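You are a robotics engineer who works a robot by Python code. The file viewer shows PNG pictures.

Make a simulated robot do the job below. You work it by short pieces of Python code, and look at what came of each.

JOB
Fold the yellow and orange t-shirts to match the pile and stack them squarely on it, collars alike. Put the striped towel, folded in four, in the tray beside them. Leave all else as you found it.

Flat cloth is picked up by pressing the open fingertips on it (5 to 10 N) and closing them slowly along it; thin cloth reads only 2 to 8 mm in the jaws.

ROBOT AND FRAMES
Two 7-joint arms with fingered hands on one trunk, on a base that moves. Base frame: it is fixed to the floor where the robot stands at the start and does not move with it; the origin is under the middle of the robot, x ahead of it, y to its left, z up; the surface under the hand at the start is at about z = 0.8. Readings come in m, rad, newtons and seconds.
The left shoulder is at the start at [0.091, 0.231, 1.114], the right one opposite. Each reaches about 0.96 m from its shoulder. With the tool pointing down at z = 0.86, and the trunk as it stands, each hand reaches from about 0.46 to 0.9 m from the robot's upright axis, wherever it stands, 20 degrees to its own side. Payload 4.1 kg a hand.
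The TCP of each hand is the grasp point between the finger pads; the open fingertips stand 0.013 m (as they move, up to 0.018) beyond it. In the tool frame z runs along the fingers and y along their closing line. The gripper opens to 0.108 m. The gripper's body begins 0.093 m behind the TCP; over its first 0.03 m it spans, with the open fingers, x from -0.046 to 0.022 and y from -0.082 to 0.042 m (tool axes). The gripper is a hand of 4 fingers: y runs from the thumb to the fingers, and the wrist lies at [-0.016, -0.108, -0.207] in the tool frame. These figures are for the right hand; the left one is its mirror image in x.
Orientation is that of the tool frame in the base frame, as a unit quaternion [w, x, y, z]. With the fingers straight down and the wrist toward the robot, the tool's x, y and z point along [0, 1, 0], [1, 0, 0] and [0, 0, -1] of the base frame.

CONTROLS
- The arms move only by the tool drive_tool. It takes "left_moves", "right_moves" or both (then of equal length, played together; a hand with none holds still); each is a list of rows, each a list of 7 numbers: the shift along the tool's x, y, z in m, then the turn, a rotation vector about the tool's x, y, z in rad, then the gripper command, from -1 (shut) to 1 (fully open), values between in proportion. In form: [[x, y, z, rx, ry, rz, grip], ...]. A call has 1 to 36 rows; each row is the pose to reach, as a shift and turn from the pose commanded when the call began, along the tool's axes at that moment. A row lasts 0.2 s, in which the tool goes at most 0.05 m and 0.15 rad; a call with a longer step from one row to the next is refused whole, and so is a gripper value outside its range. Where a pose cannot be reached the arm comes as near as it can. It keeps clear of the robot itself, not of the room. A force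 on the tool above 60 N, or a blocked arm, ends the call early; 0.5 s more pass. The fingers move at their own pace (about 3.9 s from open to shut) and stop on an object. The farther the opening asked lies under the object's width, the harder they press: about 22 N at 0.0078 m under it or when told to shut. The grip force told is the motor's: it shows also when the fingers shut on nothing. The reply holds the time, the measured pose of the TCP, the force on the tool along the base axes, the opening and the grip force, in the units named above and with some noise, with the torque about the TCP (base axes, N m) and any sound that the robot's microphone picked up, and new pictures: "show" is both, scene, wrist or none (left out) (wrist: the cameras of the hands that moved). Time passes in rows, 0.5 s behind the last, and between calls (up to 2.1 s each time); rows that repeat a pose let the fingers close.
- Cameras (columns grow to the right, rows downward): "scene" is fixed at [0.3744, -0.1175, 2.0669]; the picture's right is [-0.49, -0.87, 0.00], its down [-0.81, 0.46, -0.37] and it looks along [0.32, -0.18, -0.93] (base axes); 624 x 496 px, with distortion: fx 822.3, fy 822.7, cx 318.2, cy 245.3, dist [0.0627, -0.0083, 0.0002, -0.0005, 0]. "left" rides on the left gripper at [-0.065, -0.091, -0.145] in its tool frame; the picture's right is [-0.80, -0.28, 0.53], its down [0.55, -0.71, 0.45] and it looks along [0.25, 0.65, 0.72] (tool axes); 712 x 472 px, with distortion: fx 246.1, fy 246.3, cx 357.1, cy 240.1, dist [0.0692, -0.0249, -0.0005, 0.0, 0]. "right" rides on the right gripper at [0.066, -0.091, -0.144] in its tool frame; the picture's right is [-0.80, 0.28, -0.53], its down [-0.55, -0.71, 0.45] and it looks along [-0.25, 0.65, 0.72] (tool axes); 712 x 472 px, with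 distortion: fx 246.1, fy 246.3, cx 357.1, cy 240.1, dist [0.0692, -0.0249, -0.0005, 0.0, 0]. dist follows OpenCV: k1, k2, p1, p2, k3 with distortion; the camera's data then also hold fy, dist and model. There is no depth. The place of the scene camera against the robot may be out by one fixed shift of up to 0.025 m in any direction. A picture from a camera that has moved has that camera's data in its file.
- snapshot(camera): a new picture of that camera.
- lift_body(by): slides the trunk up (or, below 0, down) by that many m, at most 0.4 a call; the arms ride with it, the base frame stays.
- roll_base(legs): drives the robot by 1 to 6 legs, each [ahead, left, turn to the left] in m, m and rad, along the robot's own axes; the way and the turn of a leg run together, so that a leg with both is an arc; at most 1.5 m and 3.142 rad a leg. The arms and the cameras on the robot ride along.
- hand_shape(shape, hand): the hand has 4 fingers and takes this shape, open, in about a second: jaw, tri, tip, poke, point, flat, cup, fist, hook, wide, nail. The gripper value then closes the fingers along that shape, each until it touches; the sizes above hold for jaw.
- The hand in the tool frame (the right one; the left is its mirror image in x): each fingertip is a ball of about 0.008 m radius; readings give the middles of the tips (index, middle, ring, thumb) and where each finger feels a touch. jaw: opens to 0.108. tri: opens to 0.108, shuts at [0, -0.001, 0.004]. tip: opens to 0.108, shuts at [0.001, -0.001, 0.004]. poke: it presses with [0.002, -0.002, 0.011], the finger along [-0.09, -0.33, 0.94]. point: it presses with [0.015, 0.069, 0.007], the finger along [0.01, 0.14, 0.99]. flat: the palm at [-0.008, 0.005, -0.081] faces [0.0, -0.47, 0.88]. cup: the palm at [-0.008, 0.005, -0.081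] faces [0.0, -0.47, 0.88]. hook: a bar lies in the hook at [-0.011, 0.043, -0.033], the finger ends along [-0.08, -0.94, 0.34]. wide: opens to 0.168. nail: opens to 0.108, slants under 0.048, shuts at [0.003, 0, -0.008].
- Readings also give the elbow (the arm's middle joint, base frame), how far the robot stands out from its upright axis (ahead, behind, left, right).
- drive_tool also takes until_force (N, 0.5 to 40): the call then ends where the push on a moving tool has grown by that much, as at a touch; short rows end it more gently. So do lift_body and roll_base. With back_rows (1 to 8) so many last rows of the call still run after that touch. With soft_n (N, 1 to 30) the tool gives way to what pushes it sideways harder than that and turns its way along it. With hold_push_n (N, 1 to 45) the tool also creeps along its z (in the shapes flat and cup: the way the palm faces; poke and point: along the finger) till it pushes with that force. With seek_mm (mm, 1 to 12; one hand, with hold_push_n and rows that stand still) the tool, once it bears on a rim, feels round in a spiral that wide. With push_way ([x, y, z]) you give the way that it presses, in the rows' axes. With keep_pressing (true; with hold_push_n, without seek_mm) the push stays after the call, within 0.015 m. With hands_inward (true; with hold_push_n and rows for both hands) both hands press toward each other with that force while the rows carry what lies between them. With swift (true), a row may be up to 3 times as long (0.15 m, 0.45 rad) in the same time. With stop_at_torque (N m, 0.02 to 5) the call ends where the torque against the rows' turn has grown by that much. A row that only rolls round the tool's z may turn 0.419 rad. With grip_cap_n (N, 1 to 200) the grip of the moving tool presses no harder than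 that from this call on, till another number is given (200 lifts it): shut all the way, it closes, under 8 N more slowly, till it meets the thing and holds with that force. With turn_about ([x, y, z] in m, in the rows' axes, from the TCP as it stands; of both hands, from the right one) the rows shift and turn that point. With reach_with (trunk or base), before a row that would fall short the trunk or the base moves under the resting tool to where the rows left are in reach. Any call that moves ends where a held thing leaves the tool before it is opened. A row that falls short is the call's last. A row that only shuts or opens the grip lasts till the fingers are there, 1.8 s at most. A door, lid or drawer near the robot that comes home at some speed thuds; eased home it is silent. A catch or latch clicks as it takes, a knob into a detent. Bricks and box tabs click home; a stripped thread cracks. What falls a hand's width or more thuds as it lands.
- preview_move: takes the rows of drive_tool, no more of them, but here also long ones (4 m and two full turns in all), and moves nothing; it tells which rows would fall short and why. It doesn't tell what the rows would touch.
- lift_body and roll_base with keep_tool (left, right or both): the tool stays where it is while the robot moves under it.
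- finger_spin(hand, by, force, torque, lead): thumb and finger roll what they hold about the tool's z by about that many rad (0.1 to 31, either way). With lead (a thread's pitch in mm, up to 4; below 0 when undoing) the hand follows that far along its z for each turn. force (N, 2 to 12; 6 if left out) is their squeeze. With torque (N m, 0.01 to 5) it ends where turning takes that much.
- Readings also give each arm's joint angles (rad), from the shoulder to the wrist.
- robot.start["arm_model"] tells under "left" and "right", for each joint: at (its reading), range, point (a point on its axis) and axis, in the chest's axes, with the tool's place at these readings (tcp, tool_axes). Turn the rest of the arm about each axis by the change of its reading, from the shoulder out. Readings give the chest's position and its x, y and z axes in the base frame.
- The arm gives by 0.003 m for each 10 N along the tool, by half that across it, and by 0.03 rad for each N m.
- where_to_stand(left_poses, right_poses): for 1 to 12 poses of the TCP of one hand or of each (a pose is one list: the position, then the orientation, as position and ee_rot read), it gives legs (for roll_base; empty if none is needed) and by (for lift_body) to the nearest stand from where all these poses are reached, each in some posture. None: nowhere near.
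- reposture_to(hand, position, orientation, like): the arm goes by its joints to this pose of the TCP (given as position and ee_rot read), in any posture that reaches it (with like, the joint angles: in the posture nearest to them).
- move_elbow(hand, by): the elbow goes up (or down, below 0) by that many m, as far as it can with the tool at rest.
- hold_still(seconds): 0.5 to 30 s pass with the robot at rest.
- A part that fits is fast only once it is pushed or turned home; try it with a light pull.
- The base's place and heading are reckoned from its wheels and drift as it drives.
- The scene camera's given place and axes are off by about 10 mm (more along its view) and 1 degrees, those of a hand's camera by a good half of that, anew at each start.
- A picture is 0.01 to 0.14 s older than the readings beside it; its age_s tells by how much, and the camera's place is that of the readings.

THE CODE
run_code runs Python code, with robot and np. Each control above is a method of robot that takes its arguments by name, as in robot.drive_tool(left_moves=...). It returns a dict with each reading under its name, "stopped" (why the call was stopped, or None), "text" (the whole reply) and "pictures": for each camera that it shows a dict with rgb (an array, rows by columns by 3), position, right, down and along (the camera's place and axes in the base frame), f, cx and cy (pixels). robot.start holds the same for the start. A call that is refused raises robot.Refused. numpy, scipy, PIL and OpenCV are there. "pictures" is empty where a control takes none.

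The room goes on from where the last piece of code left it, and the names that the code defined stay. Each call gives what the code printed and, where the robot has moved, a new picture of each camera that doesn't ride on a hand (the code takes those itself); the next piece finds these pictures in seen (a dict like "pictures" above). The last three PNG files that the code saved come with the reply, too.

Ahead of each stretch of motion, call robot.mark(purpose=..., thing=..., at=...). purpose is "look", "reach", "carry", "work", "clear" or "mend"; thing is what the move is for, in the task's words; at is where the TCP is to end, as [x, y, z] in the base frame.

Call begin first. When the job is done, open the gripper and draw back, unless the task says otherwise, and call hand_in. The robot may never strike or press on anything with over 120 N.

Request:
begin()

```text
The code runs in /workdir/runs/start0.
t: 0.0
left_position: [0.5784, -0.0666, 1.0528]
left_ee_rot: [-0.001, 0.706, 0.708, 0.001]
left_ft_force: [0.0, 0.0, 0.0]
left_wrist_torque: [0.0, 0.0, 0.0]
left_gripper_width: 0.1076
left_finger_force: 0.1
left_shape: jaw
left_fingertips: [[-0.0094, 0.0613, 0.0046], [0.0105, 0.0622, 0.0035], [0.0284, 0.0627, -0.0002], [0.0073, -0.0611, 0.0023]]
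left_joint angles: [1.806, 0.597, -1.145, 1.63, -1.895, 1.641, -1.758]
left_elbow: [0.452, 0.2831, 1.235]
right_position: [0.4257, -0.5233, 0.9893]
right_ee_rot: [-0.001, 0.707, 0.707, 0.0]
right_ft_force: [0.0, 0.0, 0.0]
right_wrist_torque: [0.0, 0.0, 0.0]
right_gripper_width: 0.1079
right_finger_force: 0.0
right_shape: jaw
right_fingertips: [[0.0086, 0.0612, 0.003], [-0.01, 0.0618, 0.0037], [-0.0279, 0.062, -0.0005], [-0.0074, -0.0606, 0.0013]]
right_joint angles: [0.464, 2.417, -1.009, 2.058, -0.602, 0.361, 2.674]
right_elbow: [0.016, -0.516, 1.349]
trunk travel left (down, up): [-0.595, 0.345]
robot x, y, heading: [-0.0007, -0.0022, 0.001]
stands out: [0.66, 0.29, 0.34, 0.65]
chest position: [0.0034, -0.0021, 1.0881]
chest axes: [[1.0, 0.0, -0.0031], [0.0, 1.0, 0.002], [0.0031, -0.002, 1.0]]
at 0 s; pictures: scene
```

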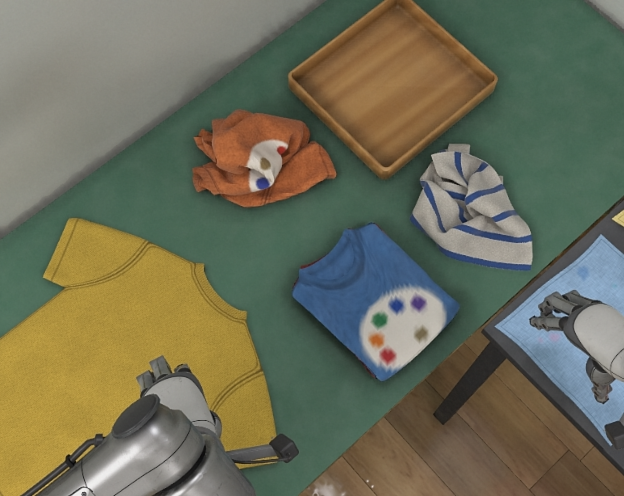

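```python
import numpy as np, cv2, json
from PIL import Image
print(robot.start.keys())
print(robot.start['text'])
print(json.dumps(robot.start['arm_model'], default=lambda o: np.asarray(o).tolist())[:3000])
pics={}
for c in ['scene','left','right']:
    r=robot.snapshot(camera=c)
    p=r['pictures'][c]
    pics[c]=p
    print(c,{k:v for k,v in p.items() if k!='rgb'})
    im=Image.fromarray(p['rgb'])
    im=im.resize((im.width*2,im.height*2),Image.LANCZOS)
    im.save(f'{c}0.png')
```

```text
dict_keys(['stopped', 'text', 't', 'left_position', 'left_ee_rot', 'left_ft_force', 'left_wrist_torque', 'left_gripper_width', 'left_finger_force', 'left_shape', 'left_fingertips', 'left_joint angles', 'left_elbow', 'right_position', 'right_ee_rot', 'right_ft_force', 'right_wrist_torque', 'right_gripper_width', 'right_finger_force', 'right_shape', 'right_fingertips', 'right_joint angles', 'right_elbow', 'trunk travel left (down, up)', 'robot x, y, heading', 'stands out', 'chest position', 'chest axes', 'pictures', 'arm_model'])
t: 0.0
left_position: [0.5784, -0.0666, 1.0528]
left_ee_rot: [-0.001, 0.706, 0.708, 0.001]
left_ft_force: [0.0, 0.0, 0.0]
left_wrist_torque: [0.0, 0.0, 0.0]
left_gripper_width: 0.1076
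left_finger_force: 0.1
left_shape: jaw
left_fingertips: [[-0.0094, 0.0613, 0.0046], [0.0105, 0.0622, 0.0035], [0.0284, 0.0627, -0.0002], [0.0073, -0.0611, 0.0023]]
left_joint angles: [1.806, 0.597, -1.145, 1.63, -1.895, 1.641, -1.758]
left_elbow: [0.452, 0.2831, 1.235]
right_position: [0.4257, -0.5233, 0.9893]
right_ee_rot: [-0.001, 0.707, 0.707, 0.0]
right_ft_force: [0.0, 0.0, 0.0]
right_wrist_torque: [0.0, 0.0, 0.0]
right_gripper_width: 0.1079
right_finger_force: 0.0
right_shape: jaw
right_fingertips: [[0.0086, 0.0612, 0.003], [-0.01, 0.0618, 0.0037], [-0.0279, 0.062, -0.0005], [-0.0074, -0.0606, 0.0013]]
right_joint angles: [0.464, 2.417, -1.009, 2.058, -0.602, 0.361, 2.674]
right_elbow: [0.016, -0.516, 1.349]
trunk travel left (down, up): [-0.595, 0.345]
robot x, y, heading: [-0.0007, -0.0022, 0.001]
stands out: [0.66, 0.29, 0.34, 0.65]
chest position: [0.0034, -0.0021, 1.0881]
chest axes: [[1.0, 0.0, -0.0031], [0.0, 1.0, 0.002], [0.0031, -0.002, 1.0]]
{"left": {"at": [1.80711, 0.59725, -1.14459, 1.62961, -1.8963, 1.63991, -1.75842], "range": [[-1.15192, 2.96706], [-0.40143, 2.56563], [-2.56563, 2.56563], [0.03491, 2.51327], [-2.86234, 2.86234], [-2.00713, 2.00713], [-3.00197, 3.00197]], "point": [[0.0666, 0.1678, 0.0002], [0.0877, 0.2335, 0.0258], [0.1944, 0.2581, 0.0605], [0.4484, 0.285, 0.1477], [0.4892, 0.1865, 0.1756], [0.4624, -0.0457, 0.175], [0.4957, -0.0458, 0.1313]], "axis": [[0.0009, -0.9559, -0.2936], [-0.237, -0.2855, 0.9286], [-0.9287, -0.2142, -0.3028], [0.3337, -0.1262, -0.9342], [-0.107, 0.9795, -0.1705], [0.7807, 0.189, 0.5956], [-0.6068, 0.0017, 0.7948]], "slides": [false, false, false, false, false, false, false], "tcp": [0.5719, -0.0624, -0.0312], "tool_axes": [[-0.001, 1.0, -0.0029], [1.0, 0.001, 0.0063], [0.0063, -0.0029, -1.0]]}, "right": {"at":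 [0.46443, 2.41676, -1.00967, 2.05757, -0.60284, 0.36076, 2.67402], "range": [[-1.15192, 2.96706], [-0.40143, 2.56563], [-2.56563, 2.56563], [0.03491, 2.51327], [-2.86234, 2.86234], [-2.00713, 2.00713], [-3.00197, 3.00197]], "point": [[0.0666, -0.1635, 0.0008], [0.0764, -0.2364, 0.0032], [0.0494, -0.3143, 0.0832], [0.0118, -0.513, 0.2619], [0.1034, -0.557, 0.2191], [0.3103, -0.535, 0.1126], [0.3436, -0.5351, 0.0688]], "axis": [[-0.0009, -0.9548, 0.2974], [-0.8928, -0.1332, -0.4304], [-0.2347, -0.6779, 0.6967], [0.5512, 0.4975, 0.6698], [0.8174, -0.1613, -0.553], [0.3593, 0.8931, 0.2708], [0.6059, -0.0026, -0.7955]], "slides": [false, false, false, false, false, false, false], "tcp": [0.4196, -0.5194, -0.0939], "tool_axes": [[0.0008, 1.0, -0.0026], [1.0, -0.0008, 0.0051], [0.0051, -0.0026, -1.0]]}}
scene {'position': array([ 0.3744, -0.1175,  2.0669]), 'right': array([-0.4898, -0.8718,  0.    ]), 'down': array([-0.8101,  0.4552, -0.3696]), 'along': array([ 0.3222, -0.181 , -0.9292]), 'f': 822.3, 'cx': 318.2, 'cy': 245.3, 'fy': 822.7, 'dist': array([ 0.0627, -0.0083,  0.0002, -0.0005,  0.    ]), 'model': 'radial', 'age_s': 0.037}
left {'position': array([ 0.487 , -0.1323,  1.1977]), 'right': array([-0.2821, -0.7976, -0.5332]), 'down': array([-0.7058,  0.549 , -0.4478]), 'along': array([ 0.6499,  0.25  , -0.7177]), 'f': 246.1, 'cx': 357.1, 'cy': 240.1, 'fy': 246.3, 'dist': array([ 0.0692, -0.0249, -0.0005,  0.    ,  0.    ]), 'model': 'radial', 'age_s': 0.022}
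right {'position': array([ 0.3349, -0.4589,  1.1332]), 'right': array([ 0.2825, -0.7985,  0.5315]), 'down': array([-0.7064, -0.548 , -0.448 ]), 'along': array([ 0.649 , -0.249 , -0.7189]), 'f': 246.1, 'cx': 357.1, 'cy': 240.1, 'fy': 246.3, 'dist': array([ 0.0692, -0.0249, -0.0005,  0.    ,  0.    ]), 'model': 'radial', 'age_s': 0.041}
at 0 s; pictures: scene0.png, left0.png, right0.png
```

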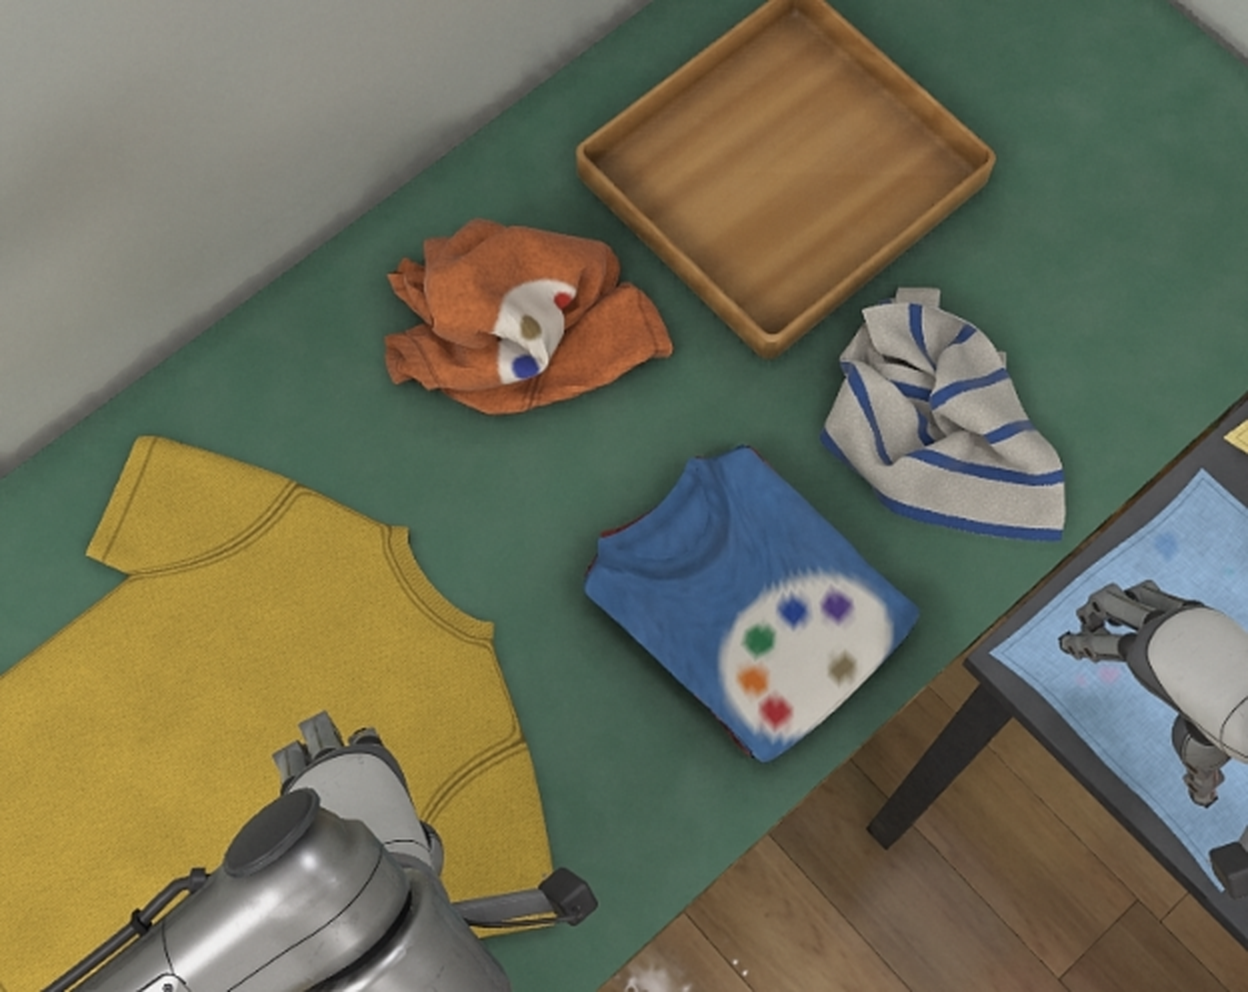

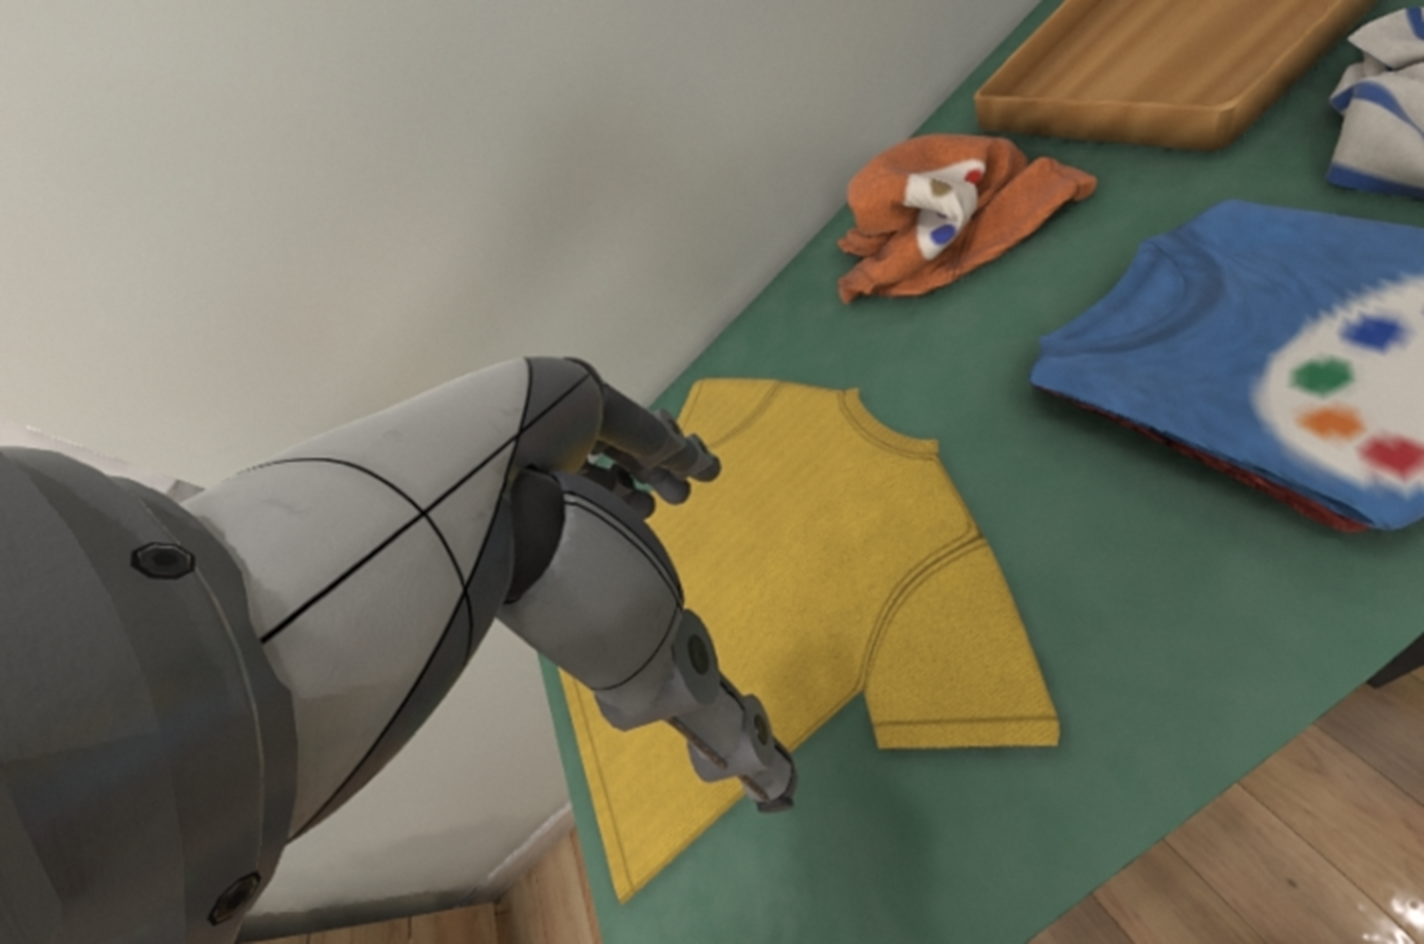

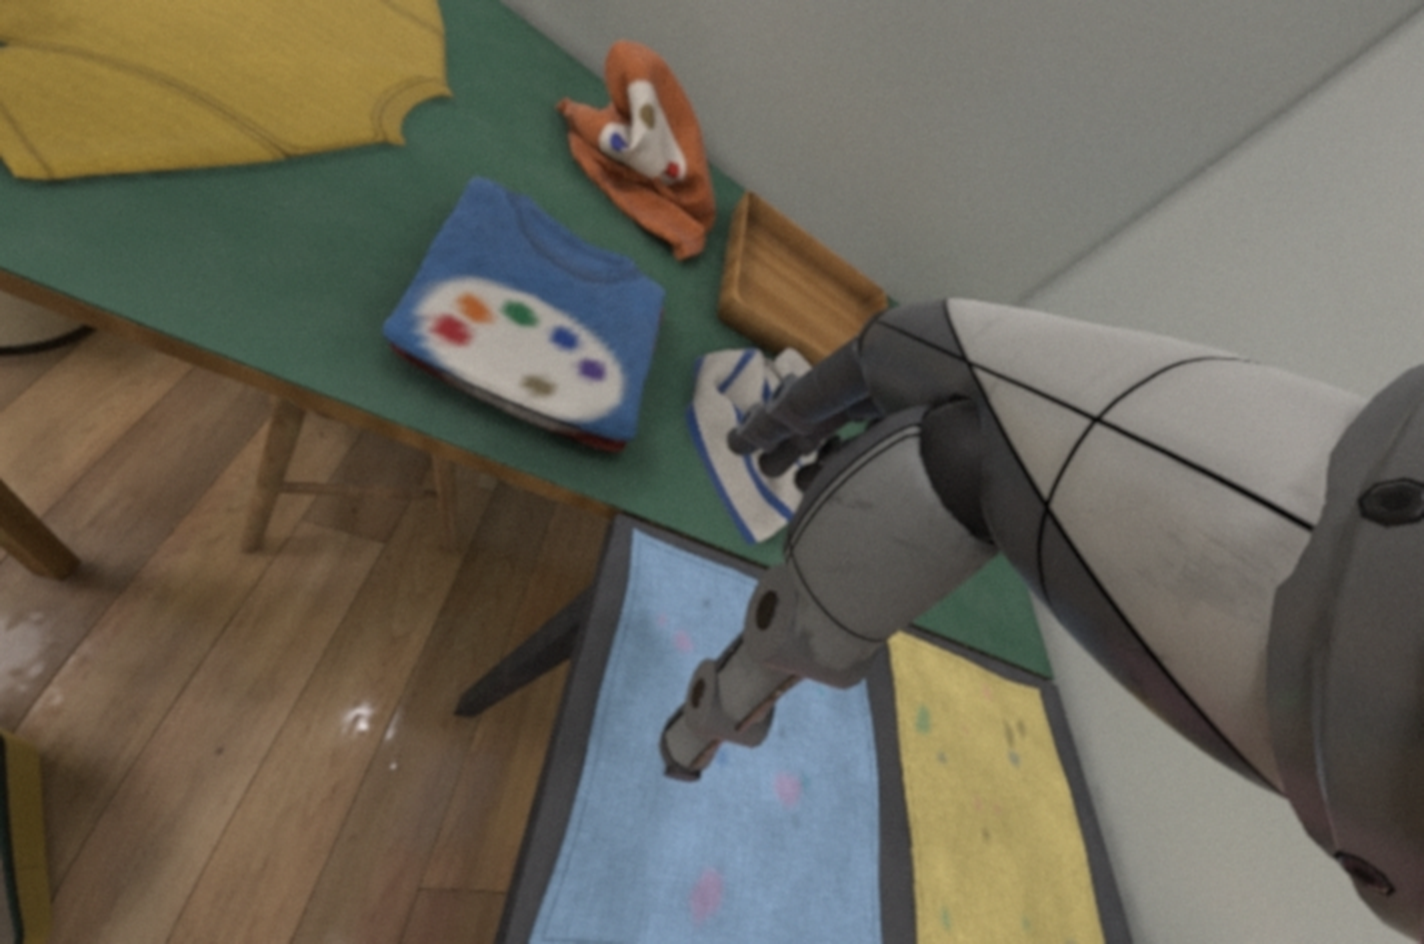

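```python
from scipy.spatial.transform import Rotation as Rot, Slerp
def camR(p): 
    R=np.stack([p['right'],p['down'],p['along']],1)
    U,_,Vt=np.linalg.svd(R); return U@Vt
def K(p): return np.array([[p['f'],0,p['cx']],[0,p.get('fy',p['f']),p['cy']],[0,0,1.]])
def proj(p,P):
    P=np.atleast_2d(np.asarray(P,float)); X=(P-p['position'])@camR(p)
    z=X[:,2]; x=X[:,0]/z; y=X[:,1]/z; k1,k2,p1,p2,k3=p['dist']; r2=x*x+y*y
    d=1+k1*r2+k2*r2**2+k3*r2**3
    u=(x*d+2*p1*x*y+p2*(r2+2*x*x))*p['f']+p['cx']; v=(y*d+p1*(r2+2*y*y)+2*p2*x*y)*p.get('fy',p['f'])+p['cy']
    bad=(z<=0.01)|(r2>3.3); u[bad]=-1e4; v[bad]=-1e4
    return np.stack([u,v],1)
def ray(p,uv):
    uv=np.atleast_2d(np.asarray(uv,float))
    n=cv2.undistortPointsIter(uv.reshape(-1,1,2),K(p),np.array(p['dist']),None,None,(cv2.TERM_CRITERIA_COUNT|cv2.TERM_CRITERIA_EPS,100,1e-9)).reshape(-1,2)
    d=np.c_[n,np.ones(len(n))]@camR(p).T
    return d/np.linalg.norm(d,axis=1,keepdims=True)
def back(p,uv,z):
    d=ray(p,uv); t=(z-p['position'][2])/d[:,2]
    return p['position']+d*t[:,None]
def tri(obs):
    A=np.zeros((3,3));b=np.zeros(3)
    for p,uv in obs:
        d=ray(p,uv)[0]; M=np.eye(3)-np.outer(d,d); A+=M; b+=M@p['position']
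    X=np.linalg.solve(A,b)
    res=[np.linalg.norm(np.cross(X-p['position'],ray(p,uv)[0])) for p,uv in obs]
    return X,np.round(res,4)
def topdown(p,z,xr=(0.2,1.25),yr=(-1.0,0.6),s=800,grid=0.1):
    xs=np.arange(xr[1],xr[0],-1/s); ys=np.arange(yr[1],yr[0],-1/s)
    X,Y=np.meshgrid(xs,ys,indexing='ij')
    uv=proj(p,np.stack([X.ravel(),Y.ravel(),np.full(X.size,z)],1)).astype(np.float32)
    im=cv2.remap(p['rgb'],uv[:,0].reshape(X.shape),uv[:,1].reshape(X.shape),cv2.INTER_CUBIC)
    im=np.ascontiguousarray(im)
    if grid:
        ov=im.copy()
        for x in np.arange(np.ceil(xr[0]/grid)*grid,xr[1],grid):
            r=int(round((xr[1]-x)*s)); cv2.line(ov,(0,r),(im.shape[1],r),(255,255,255),1); cv2.putText(im,f'{x:.2f}',(2,r-2),0,0.45,(255,255,0),1);cv2.putText(ov,f'{x:.2f}',(2,r-2),0,0.45,(255,255,0),1)
        for y in np.arange(np.ceil(yr[0]/grid)*grid,yr[1],grid):
            c=int(round((yr[1]-y)*s)); cv2.line(ov,(c,0),(c,im.shape[0]),(255,255,255),1); cv2.putText(im,f'{y:.2f}',(c+2,12),0,0.45,(255,255,0),1);cv2.putText(ov,f'{y:.2f}',(c+2,12),0,0.45,(255,255,0),1)
        im=cv2.addWeighted(ov,0.3,im,0.7,0)
    return im
for c in pics:
    Image.fromarray(topdown(pics[c],0.8)).save(f'td_{c}.png')
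S,L,R_=pics['scene'],pics['left'],pics['right']
for name,obs in {
 'collar near':[(S,(493/2,624/2)),(L,(937/2,440/2)),(R_,(404/2,144/2))],
 'collar far':[(S,(407/2,528/2)),(L,(858/2,389/2)),(R_,(451/2,96/2))],
 'sleeve near top':[(S,(556/2,922/2)),(L,(1058/2,744/2)),(R_,(18/2,178/2))],
 'far sleeve top':[(S,(138/2,437/2)),(L,(695/2,380/2))],
 'tray corner':[(S,(770/2,345/2)),(L,(1228/2,112/2)),(R_,(728/2,298/2))],
 'tray corner2':[(S,(580/2,155/2)),(L,(978/2,95/2)),(R_,(749/2,195/2))],
 'green dot':[(S,(759/2,639/2)),(L,(1322/2,375/2)),(R_,(519/2,313/2))],
 'red dot':[(S,(776/2,711/2)),(L,(1394/2,456/2)),(R_,(450/2,328/2))],
 'blue dot':[(S,(792/2,611/2)),(L,(1372/2,331/2)),(R_,(564/2,338/2))],
 'orange blue dot':[(S,(525/2,367/2)),(L,(941/2,235/2)),(R_,(617/2,143/2))],
 'orange red dot':[(S,(563/2,299/2)),(L,(975/2,176/2)),(R_,(672/2,170/2))],
 }.items():
    print(name,tri(obs), tri(obs[1:]) if len(obs)>2 else '')
```

```text
collar near (array([ 0.75591961, -0.20015968,  0.79737803]), array([0.0157, 0.0138, 0.007 ])) (array([ 0.73900443, -0.19903153,  0.80683271]), array([0.0051, 0.0051]))
collar far (array([ 0.86406695, -0.17546718,  0.79371553]), array([0.0168, 0.0152, 0.0097])) (array([ 0.83827151, -0.17571269,  0.80750415]), array([0.0056, 0.0056]))
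sleeve near top (array([ 0.52557122, -0.13718624,  0.80911442]), array([0.0145, 0.011 , 0.0036])) (array([ 0.51863845, -0.13510236,  0.8081688 ]), array([0.0038, 0.0038]))
far sleeve top (array([ 1.08486964, -0.01400701,  0.748893  ]), array([0.0078, 0.0078])) 
tray corner (array([ 0.85241291, -0.51036163,  0.82653363]), array([0.0145, 0.0131, 0.0117])) (array([ 0.82585596, -0.49550191,  0.84031534]), array([0.0031, 0.0031]))
tray corner2 (array([ 1.09867707, -0.46402323,  0.82342522]), array([0.0107, 0.012 , 0.0105])) (array([ 1.06435904, -0.45275306,  0.83656612]), array([0.0046, 0.0046]))
green dot (array([ 0.63400387, -0.37072571,  0.8331805 ]), array([0.0154, 0.0126, 0.0064])) (array([ 0.62264632, -0.36474523,  0.83913745]), array([0.0044, 0.0044]))
red dot (array([ 0.57757695, -0.3505273 ,  0.84080773]), array([0.0157, 0.0124, 0.0054])) (array([ 0.56905916, -0.34496146,  0.8440372 ]), array([0.0046, 0.0046]))
blue dot (array([ 0.642318  , -0.40586385,  0.83085745]), array([0.0145, 0.0121, 0.0065])) (array([ 0.63062793, -0.39913758,  0.8376025 ]), array([0.0042, 0.0042]))
orange blue dot (array([ 0.92942185, -0.31933228,  0.83748014]), array([0.0153, 0.0138, 0.0113])) (array([ 0.90164204, -0.31278083,  0.84951044]), array([0.0054, 0.0054]))
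orange red dot (array([ 0.96950376, -0.37783827,  0.83791499]), array([0.0145, 0.0138, 0.0121])) (array([ 0.93638951, -0.36894533,  0.85181927]), array([0.0044, 0.0044]))
at 0 s; pictures: td_scene.png, td_left.png, td_right.png
```

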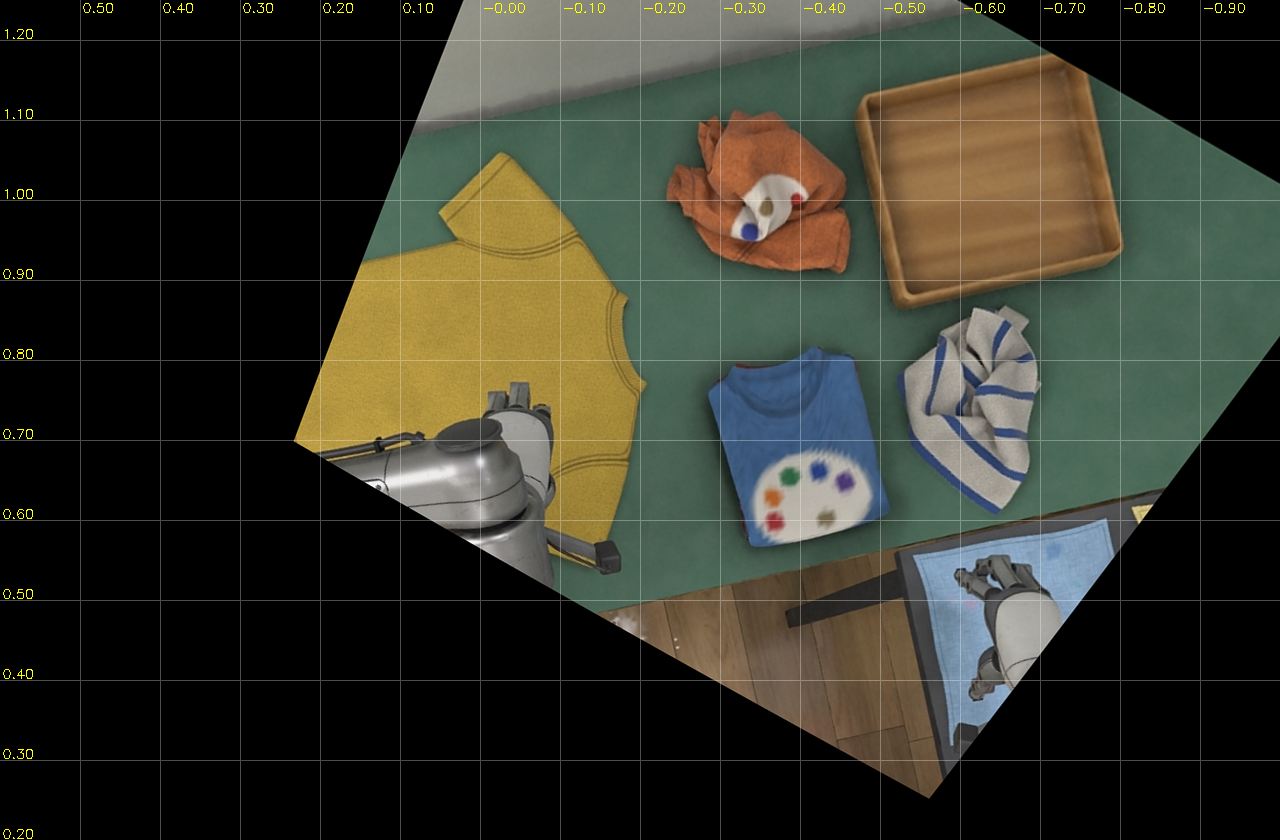

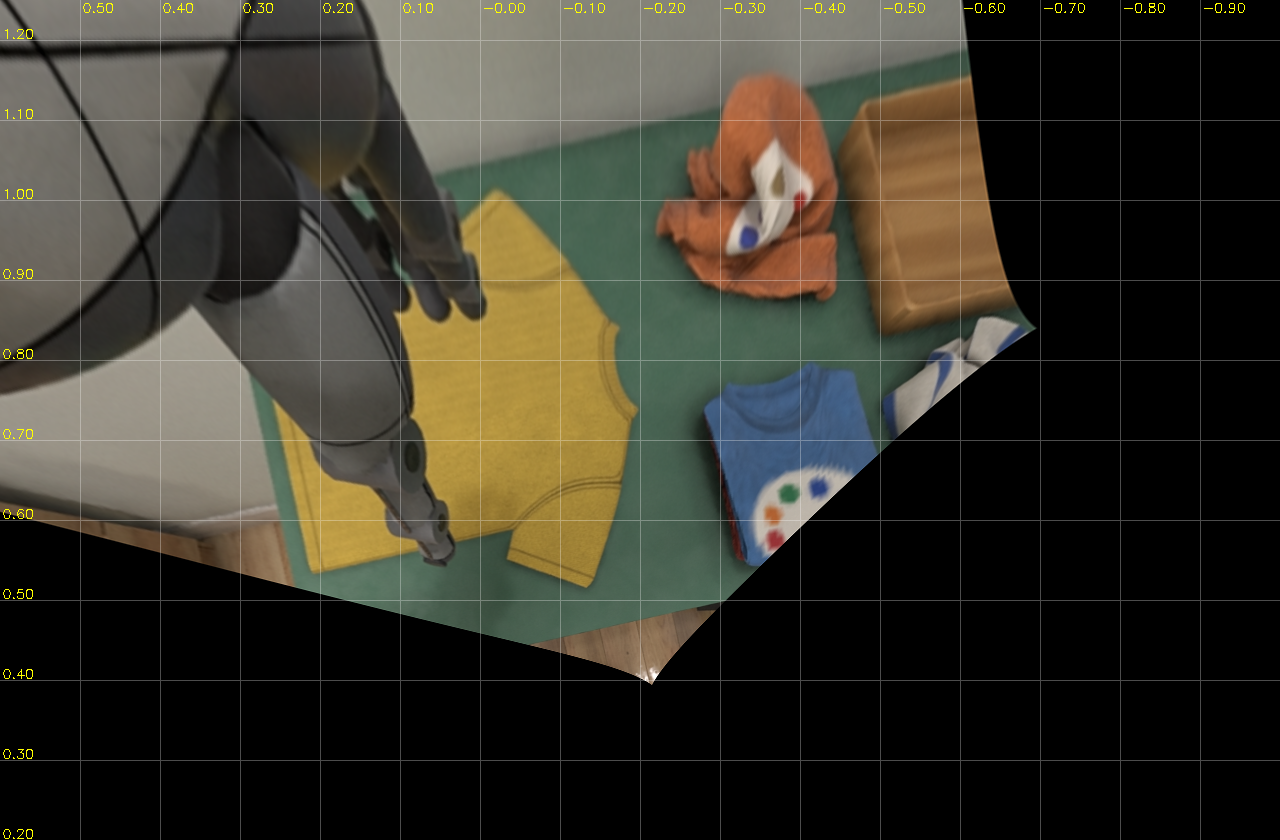

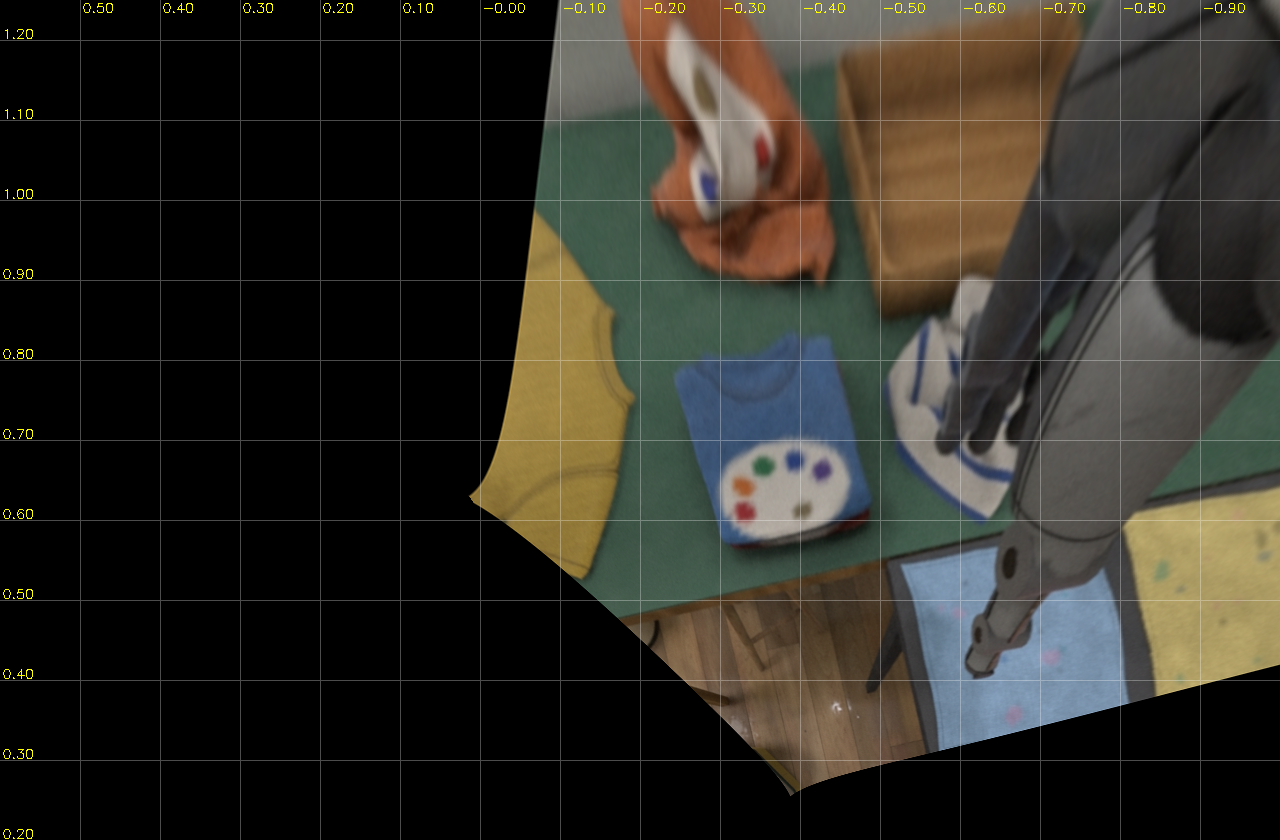

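```python
def snap(c,n=4):
    ims=[]
    for i in range(n):
        r=robot.snapshot(camera=c); p=r['pictures'][c]; ims.append(p['rgb'].astype(np.float32))
    p=dict(p); p['rgb']=np.clip(np.mean(ims,0)+0.5,0,255).astype(np.uint8); p['cam']=c
    p['r']={k:v for k,v in r.items() if k not in('pictures',)}
    return p
def crop(p,box,s=4,name=None,pts=None,ticks=20):
    x0,y0,x1,y1=box
    im=cv2.resize(p['rgb'][y0:y1,x0:x1],None,fx=s,fy=s,interpolation=cv2.INTER_CUBIC)
    if ticks:
        for x in range((x0//ticks+1)*ticks,x1,ticks):
            X=int((x-x0+0.5)*s); cv2.line(im,(X,0),(X,8),(255,255,0),1); cv2.putText(im,str(x),(X-12,20),0,0.4,(255,255,0),1)
        for y in range((y0//ticks+1)*ticks,y1,ticks):
            Y=int((y-y0+0.5)*s); cv2.line(im,(0,Y),(8,Y),(255,255,0),1); cv2.putText(im,str(y),(10,Y+4),0,0.4,(255,255,0),1)
    if pts is not None:
        for q in pts: cv2.circle(im,(int((q[0]-x0+0.5)*s),int((q[1]-y0+0.5)*s)),4,(255,0,255),1)
    if name: Image.fromarray(im).save(name)
    return im
def q2R(q): return Rot.from_quat([q[1],q[2],q[3],q[0]]).as_matrix()
def R2q(R):
    q=Rot.from_matrix(R).as_quat(); return [q[3],q[0],q[1],q[2]]
def tips(r,h): return np.array(r[h+'_position'])+np.array(r[h+'_fingertips'])@q2R(r[h+'_ee_rot']).T
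S0,L0,R0=snap('scene',6),snap('left',6),snap('right',6)
print(S0['r']['text'])
st=robot.start
crop(S0,(170,90,550,400),3.4 and 3,'z1.png')
a=crop(S0,(120,330,320,496),4,None,proj(S0,tips(st,'left')))
b=crop(S0,(504,270,624,436),4,None,proj(S0,tips(st,'right')))
Image.fromarray(np.hstack([a,b])).save('z2.png')
crop(L0,(400,0,712,280),4,'z3.png')
```

```text
taken
at 0 s; pictures: z1.png, z2.png, z3.png
```

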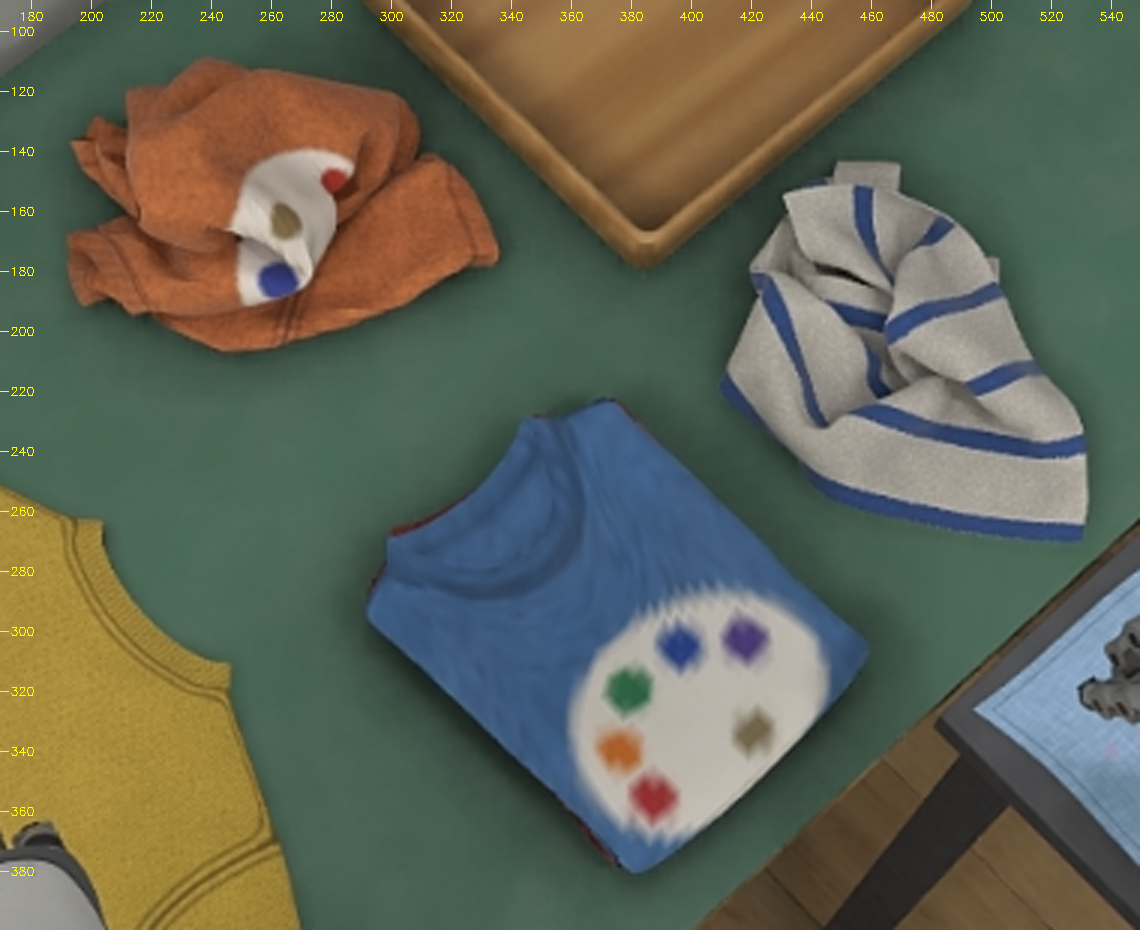

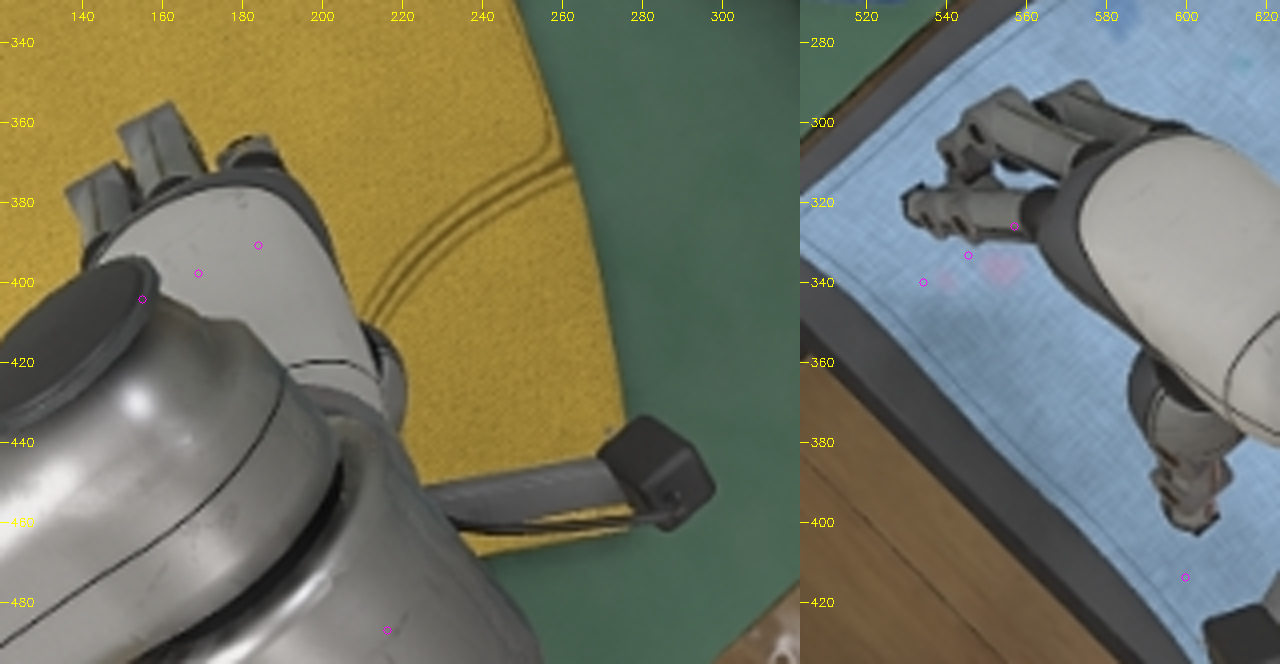

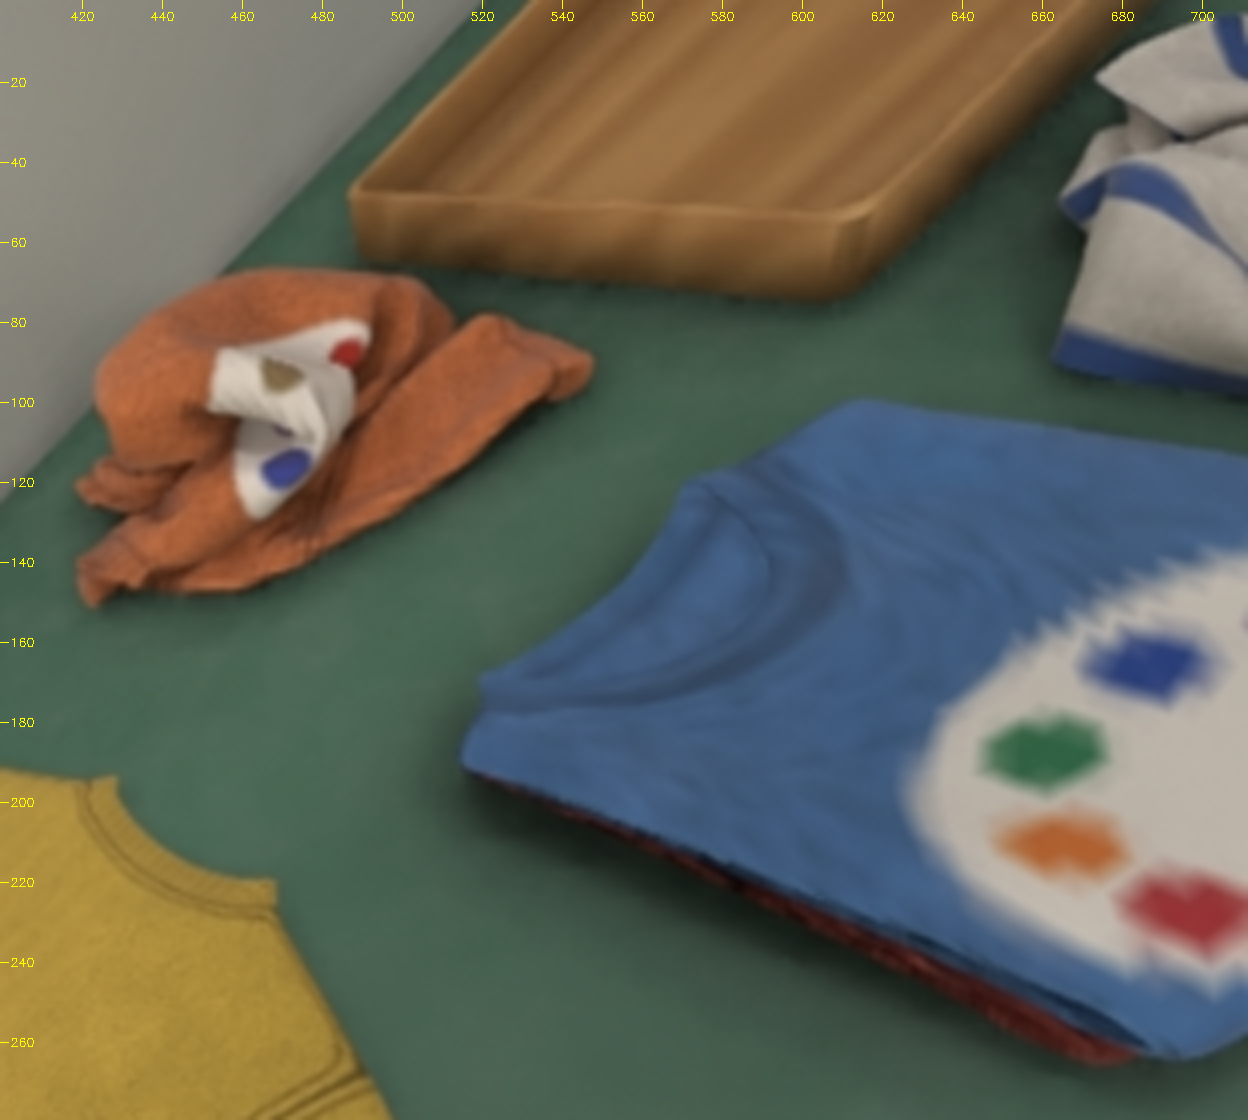

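```python
crop(L0,(270,170,550,470),4,'z1.png',proj(L0,tips(st,'left')))
crop(R0,(160,0,460,280),4,'z2.png',proj(R0,tips(st,'right')))
a=crop(R0,(300,330,400,420),5,None,proj(R0,tips(st,'right')))
b=crop(R0,(0,10,120,100),5,None)
c=crop(S0,(30,200,250,320),5,None)
W=max(a.shape[1]+b.shape[1],c.shape[1])
top=np.hstack([a,b]); 
im=np.zeros((top.shape[0]+c.shape[0],W,3),np.uint8); im[:top.shape[0],:top.shape[1]]=top; im[top.shape[0]:,:c.shape[1]]=c
Image.fromarray(im).save('z3.png')
```

```text
at 0 s; pictures: z1.png, z2.png, z3.png
```

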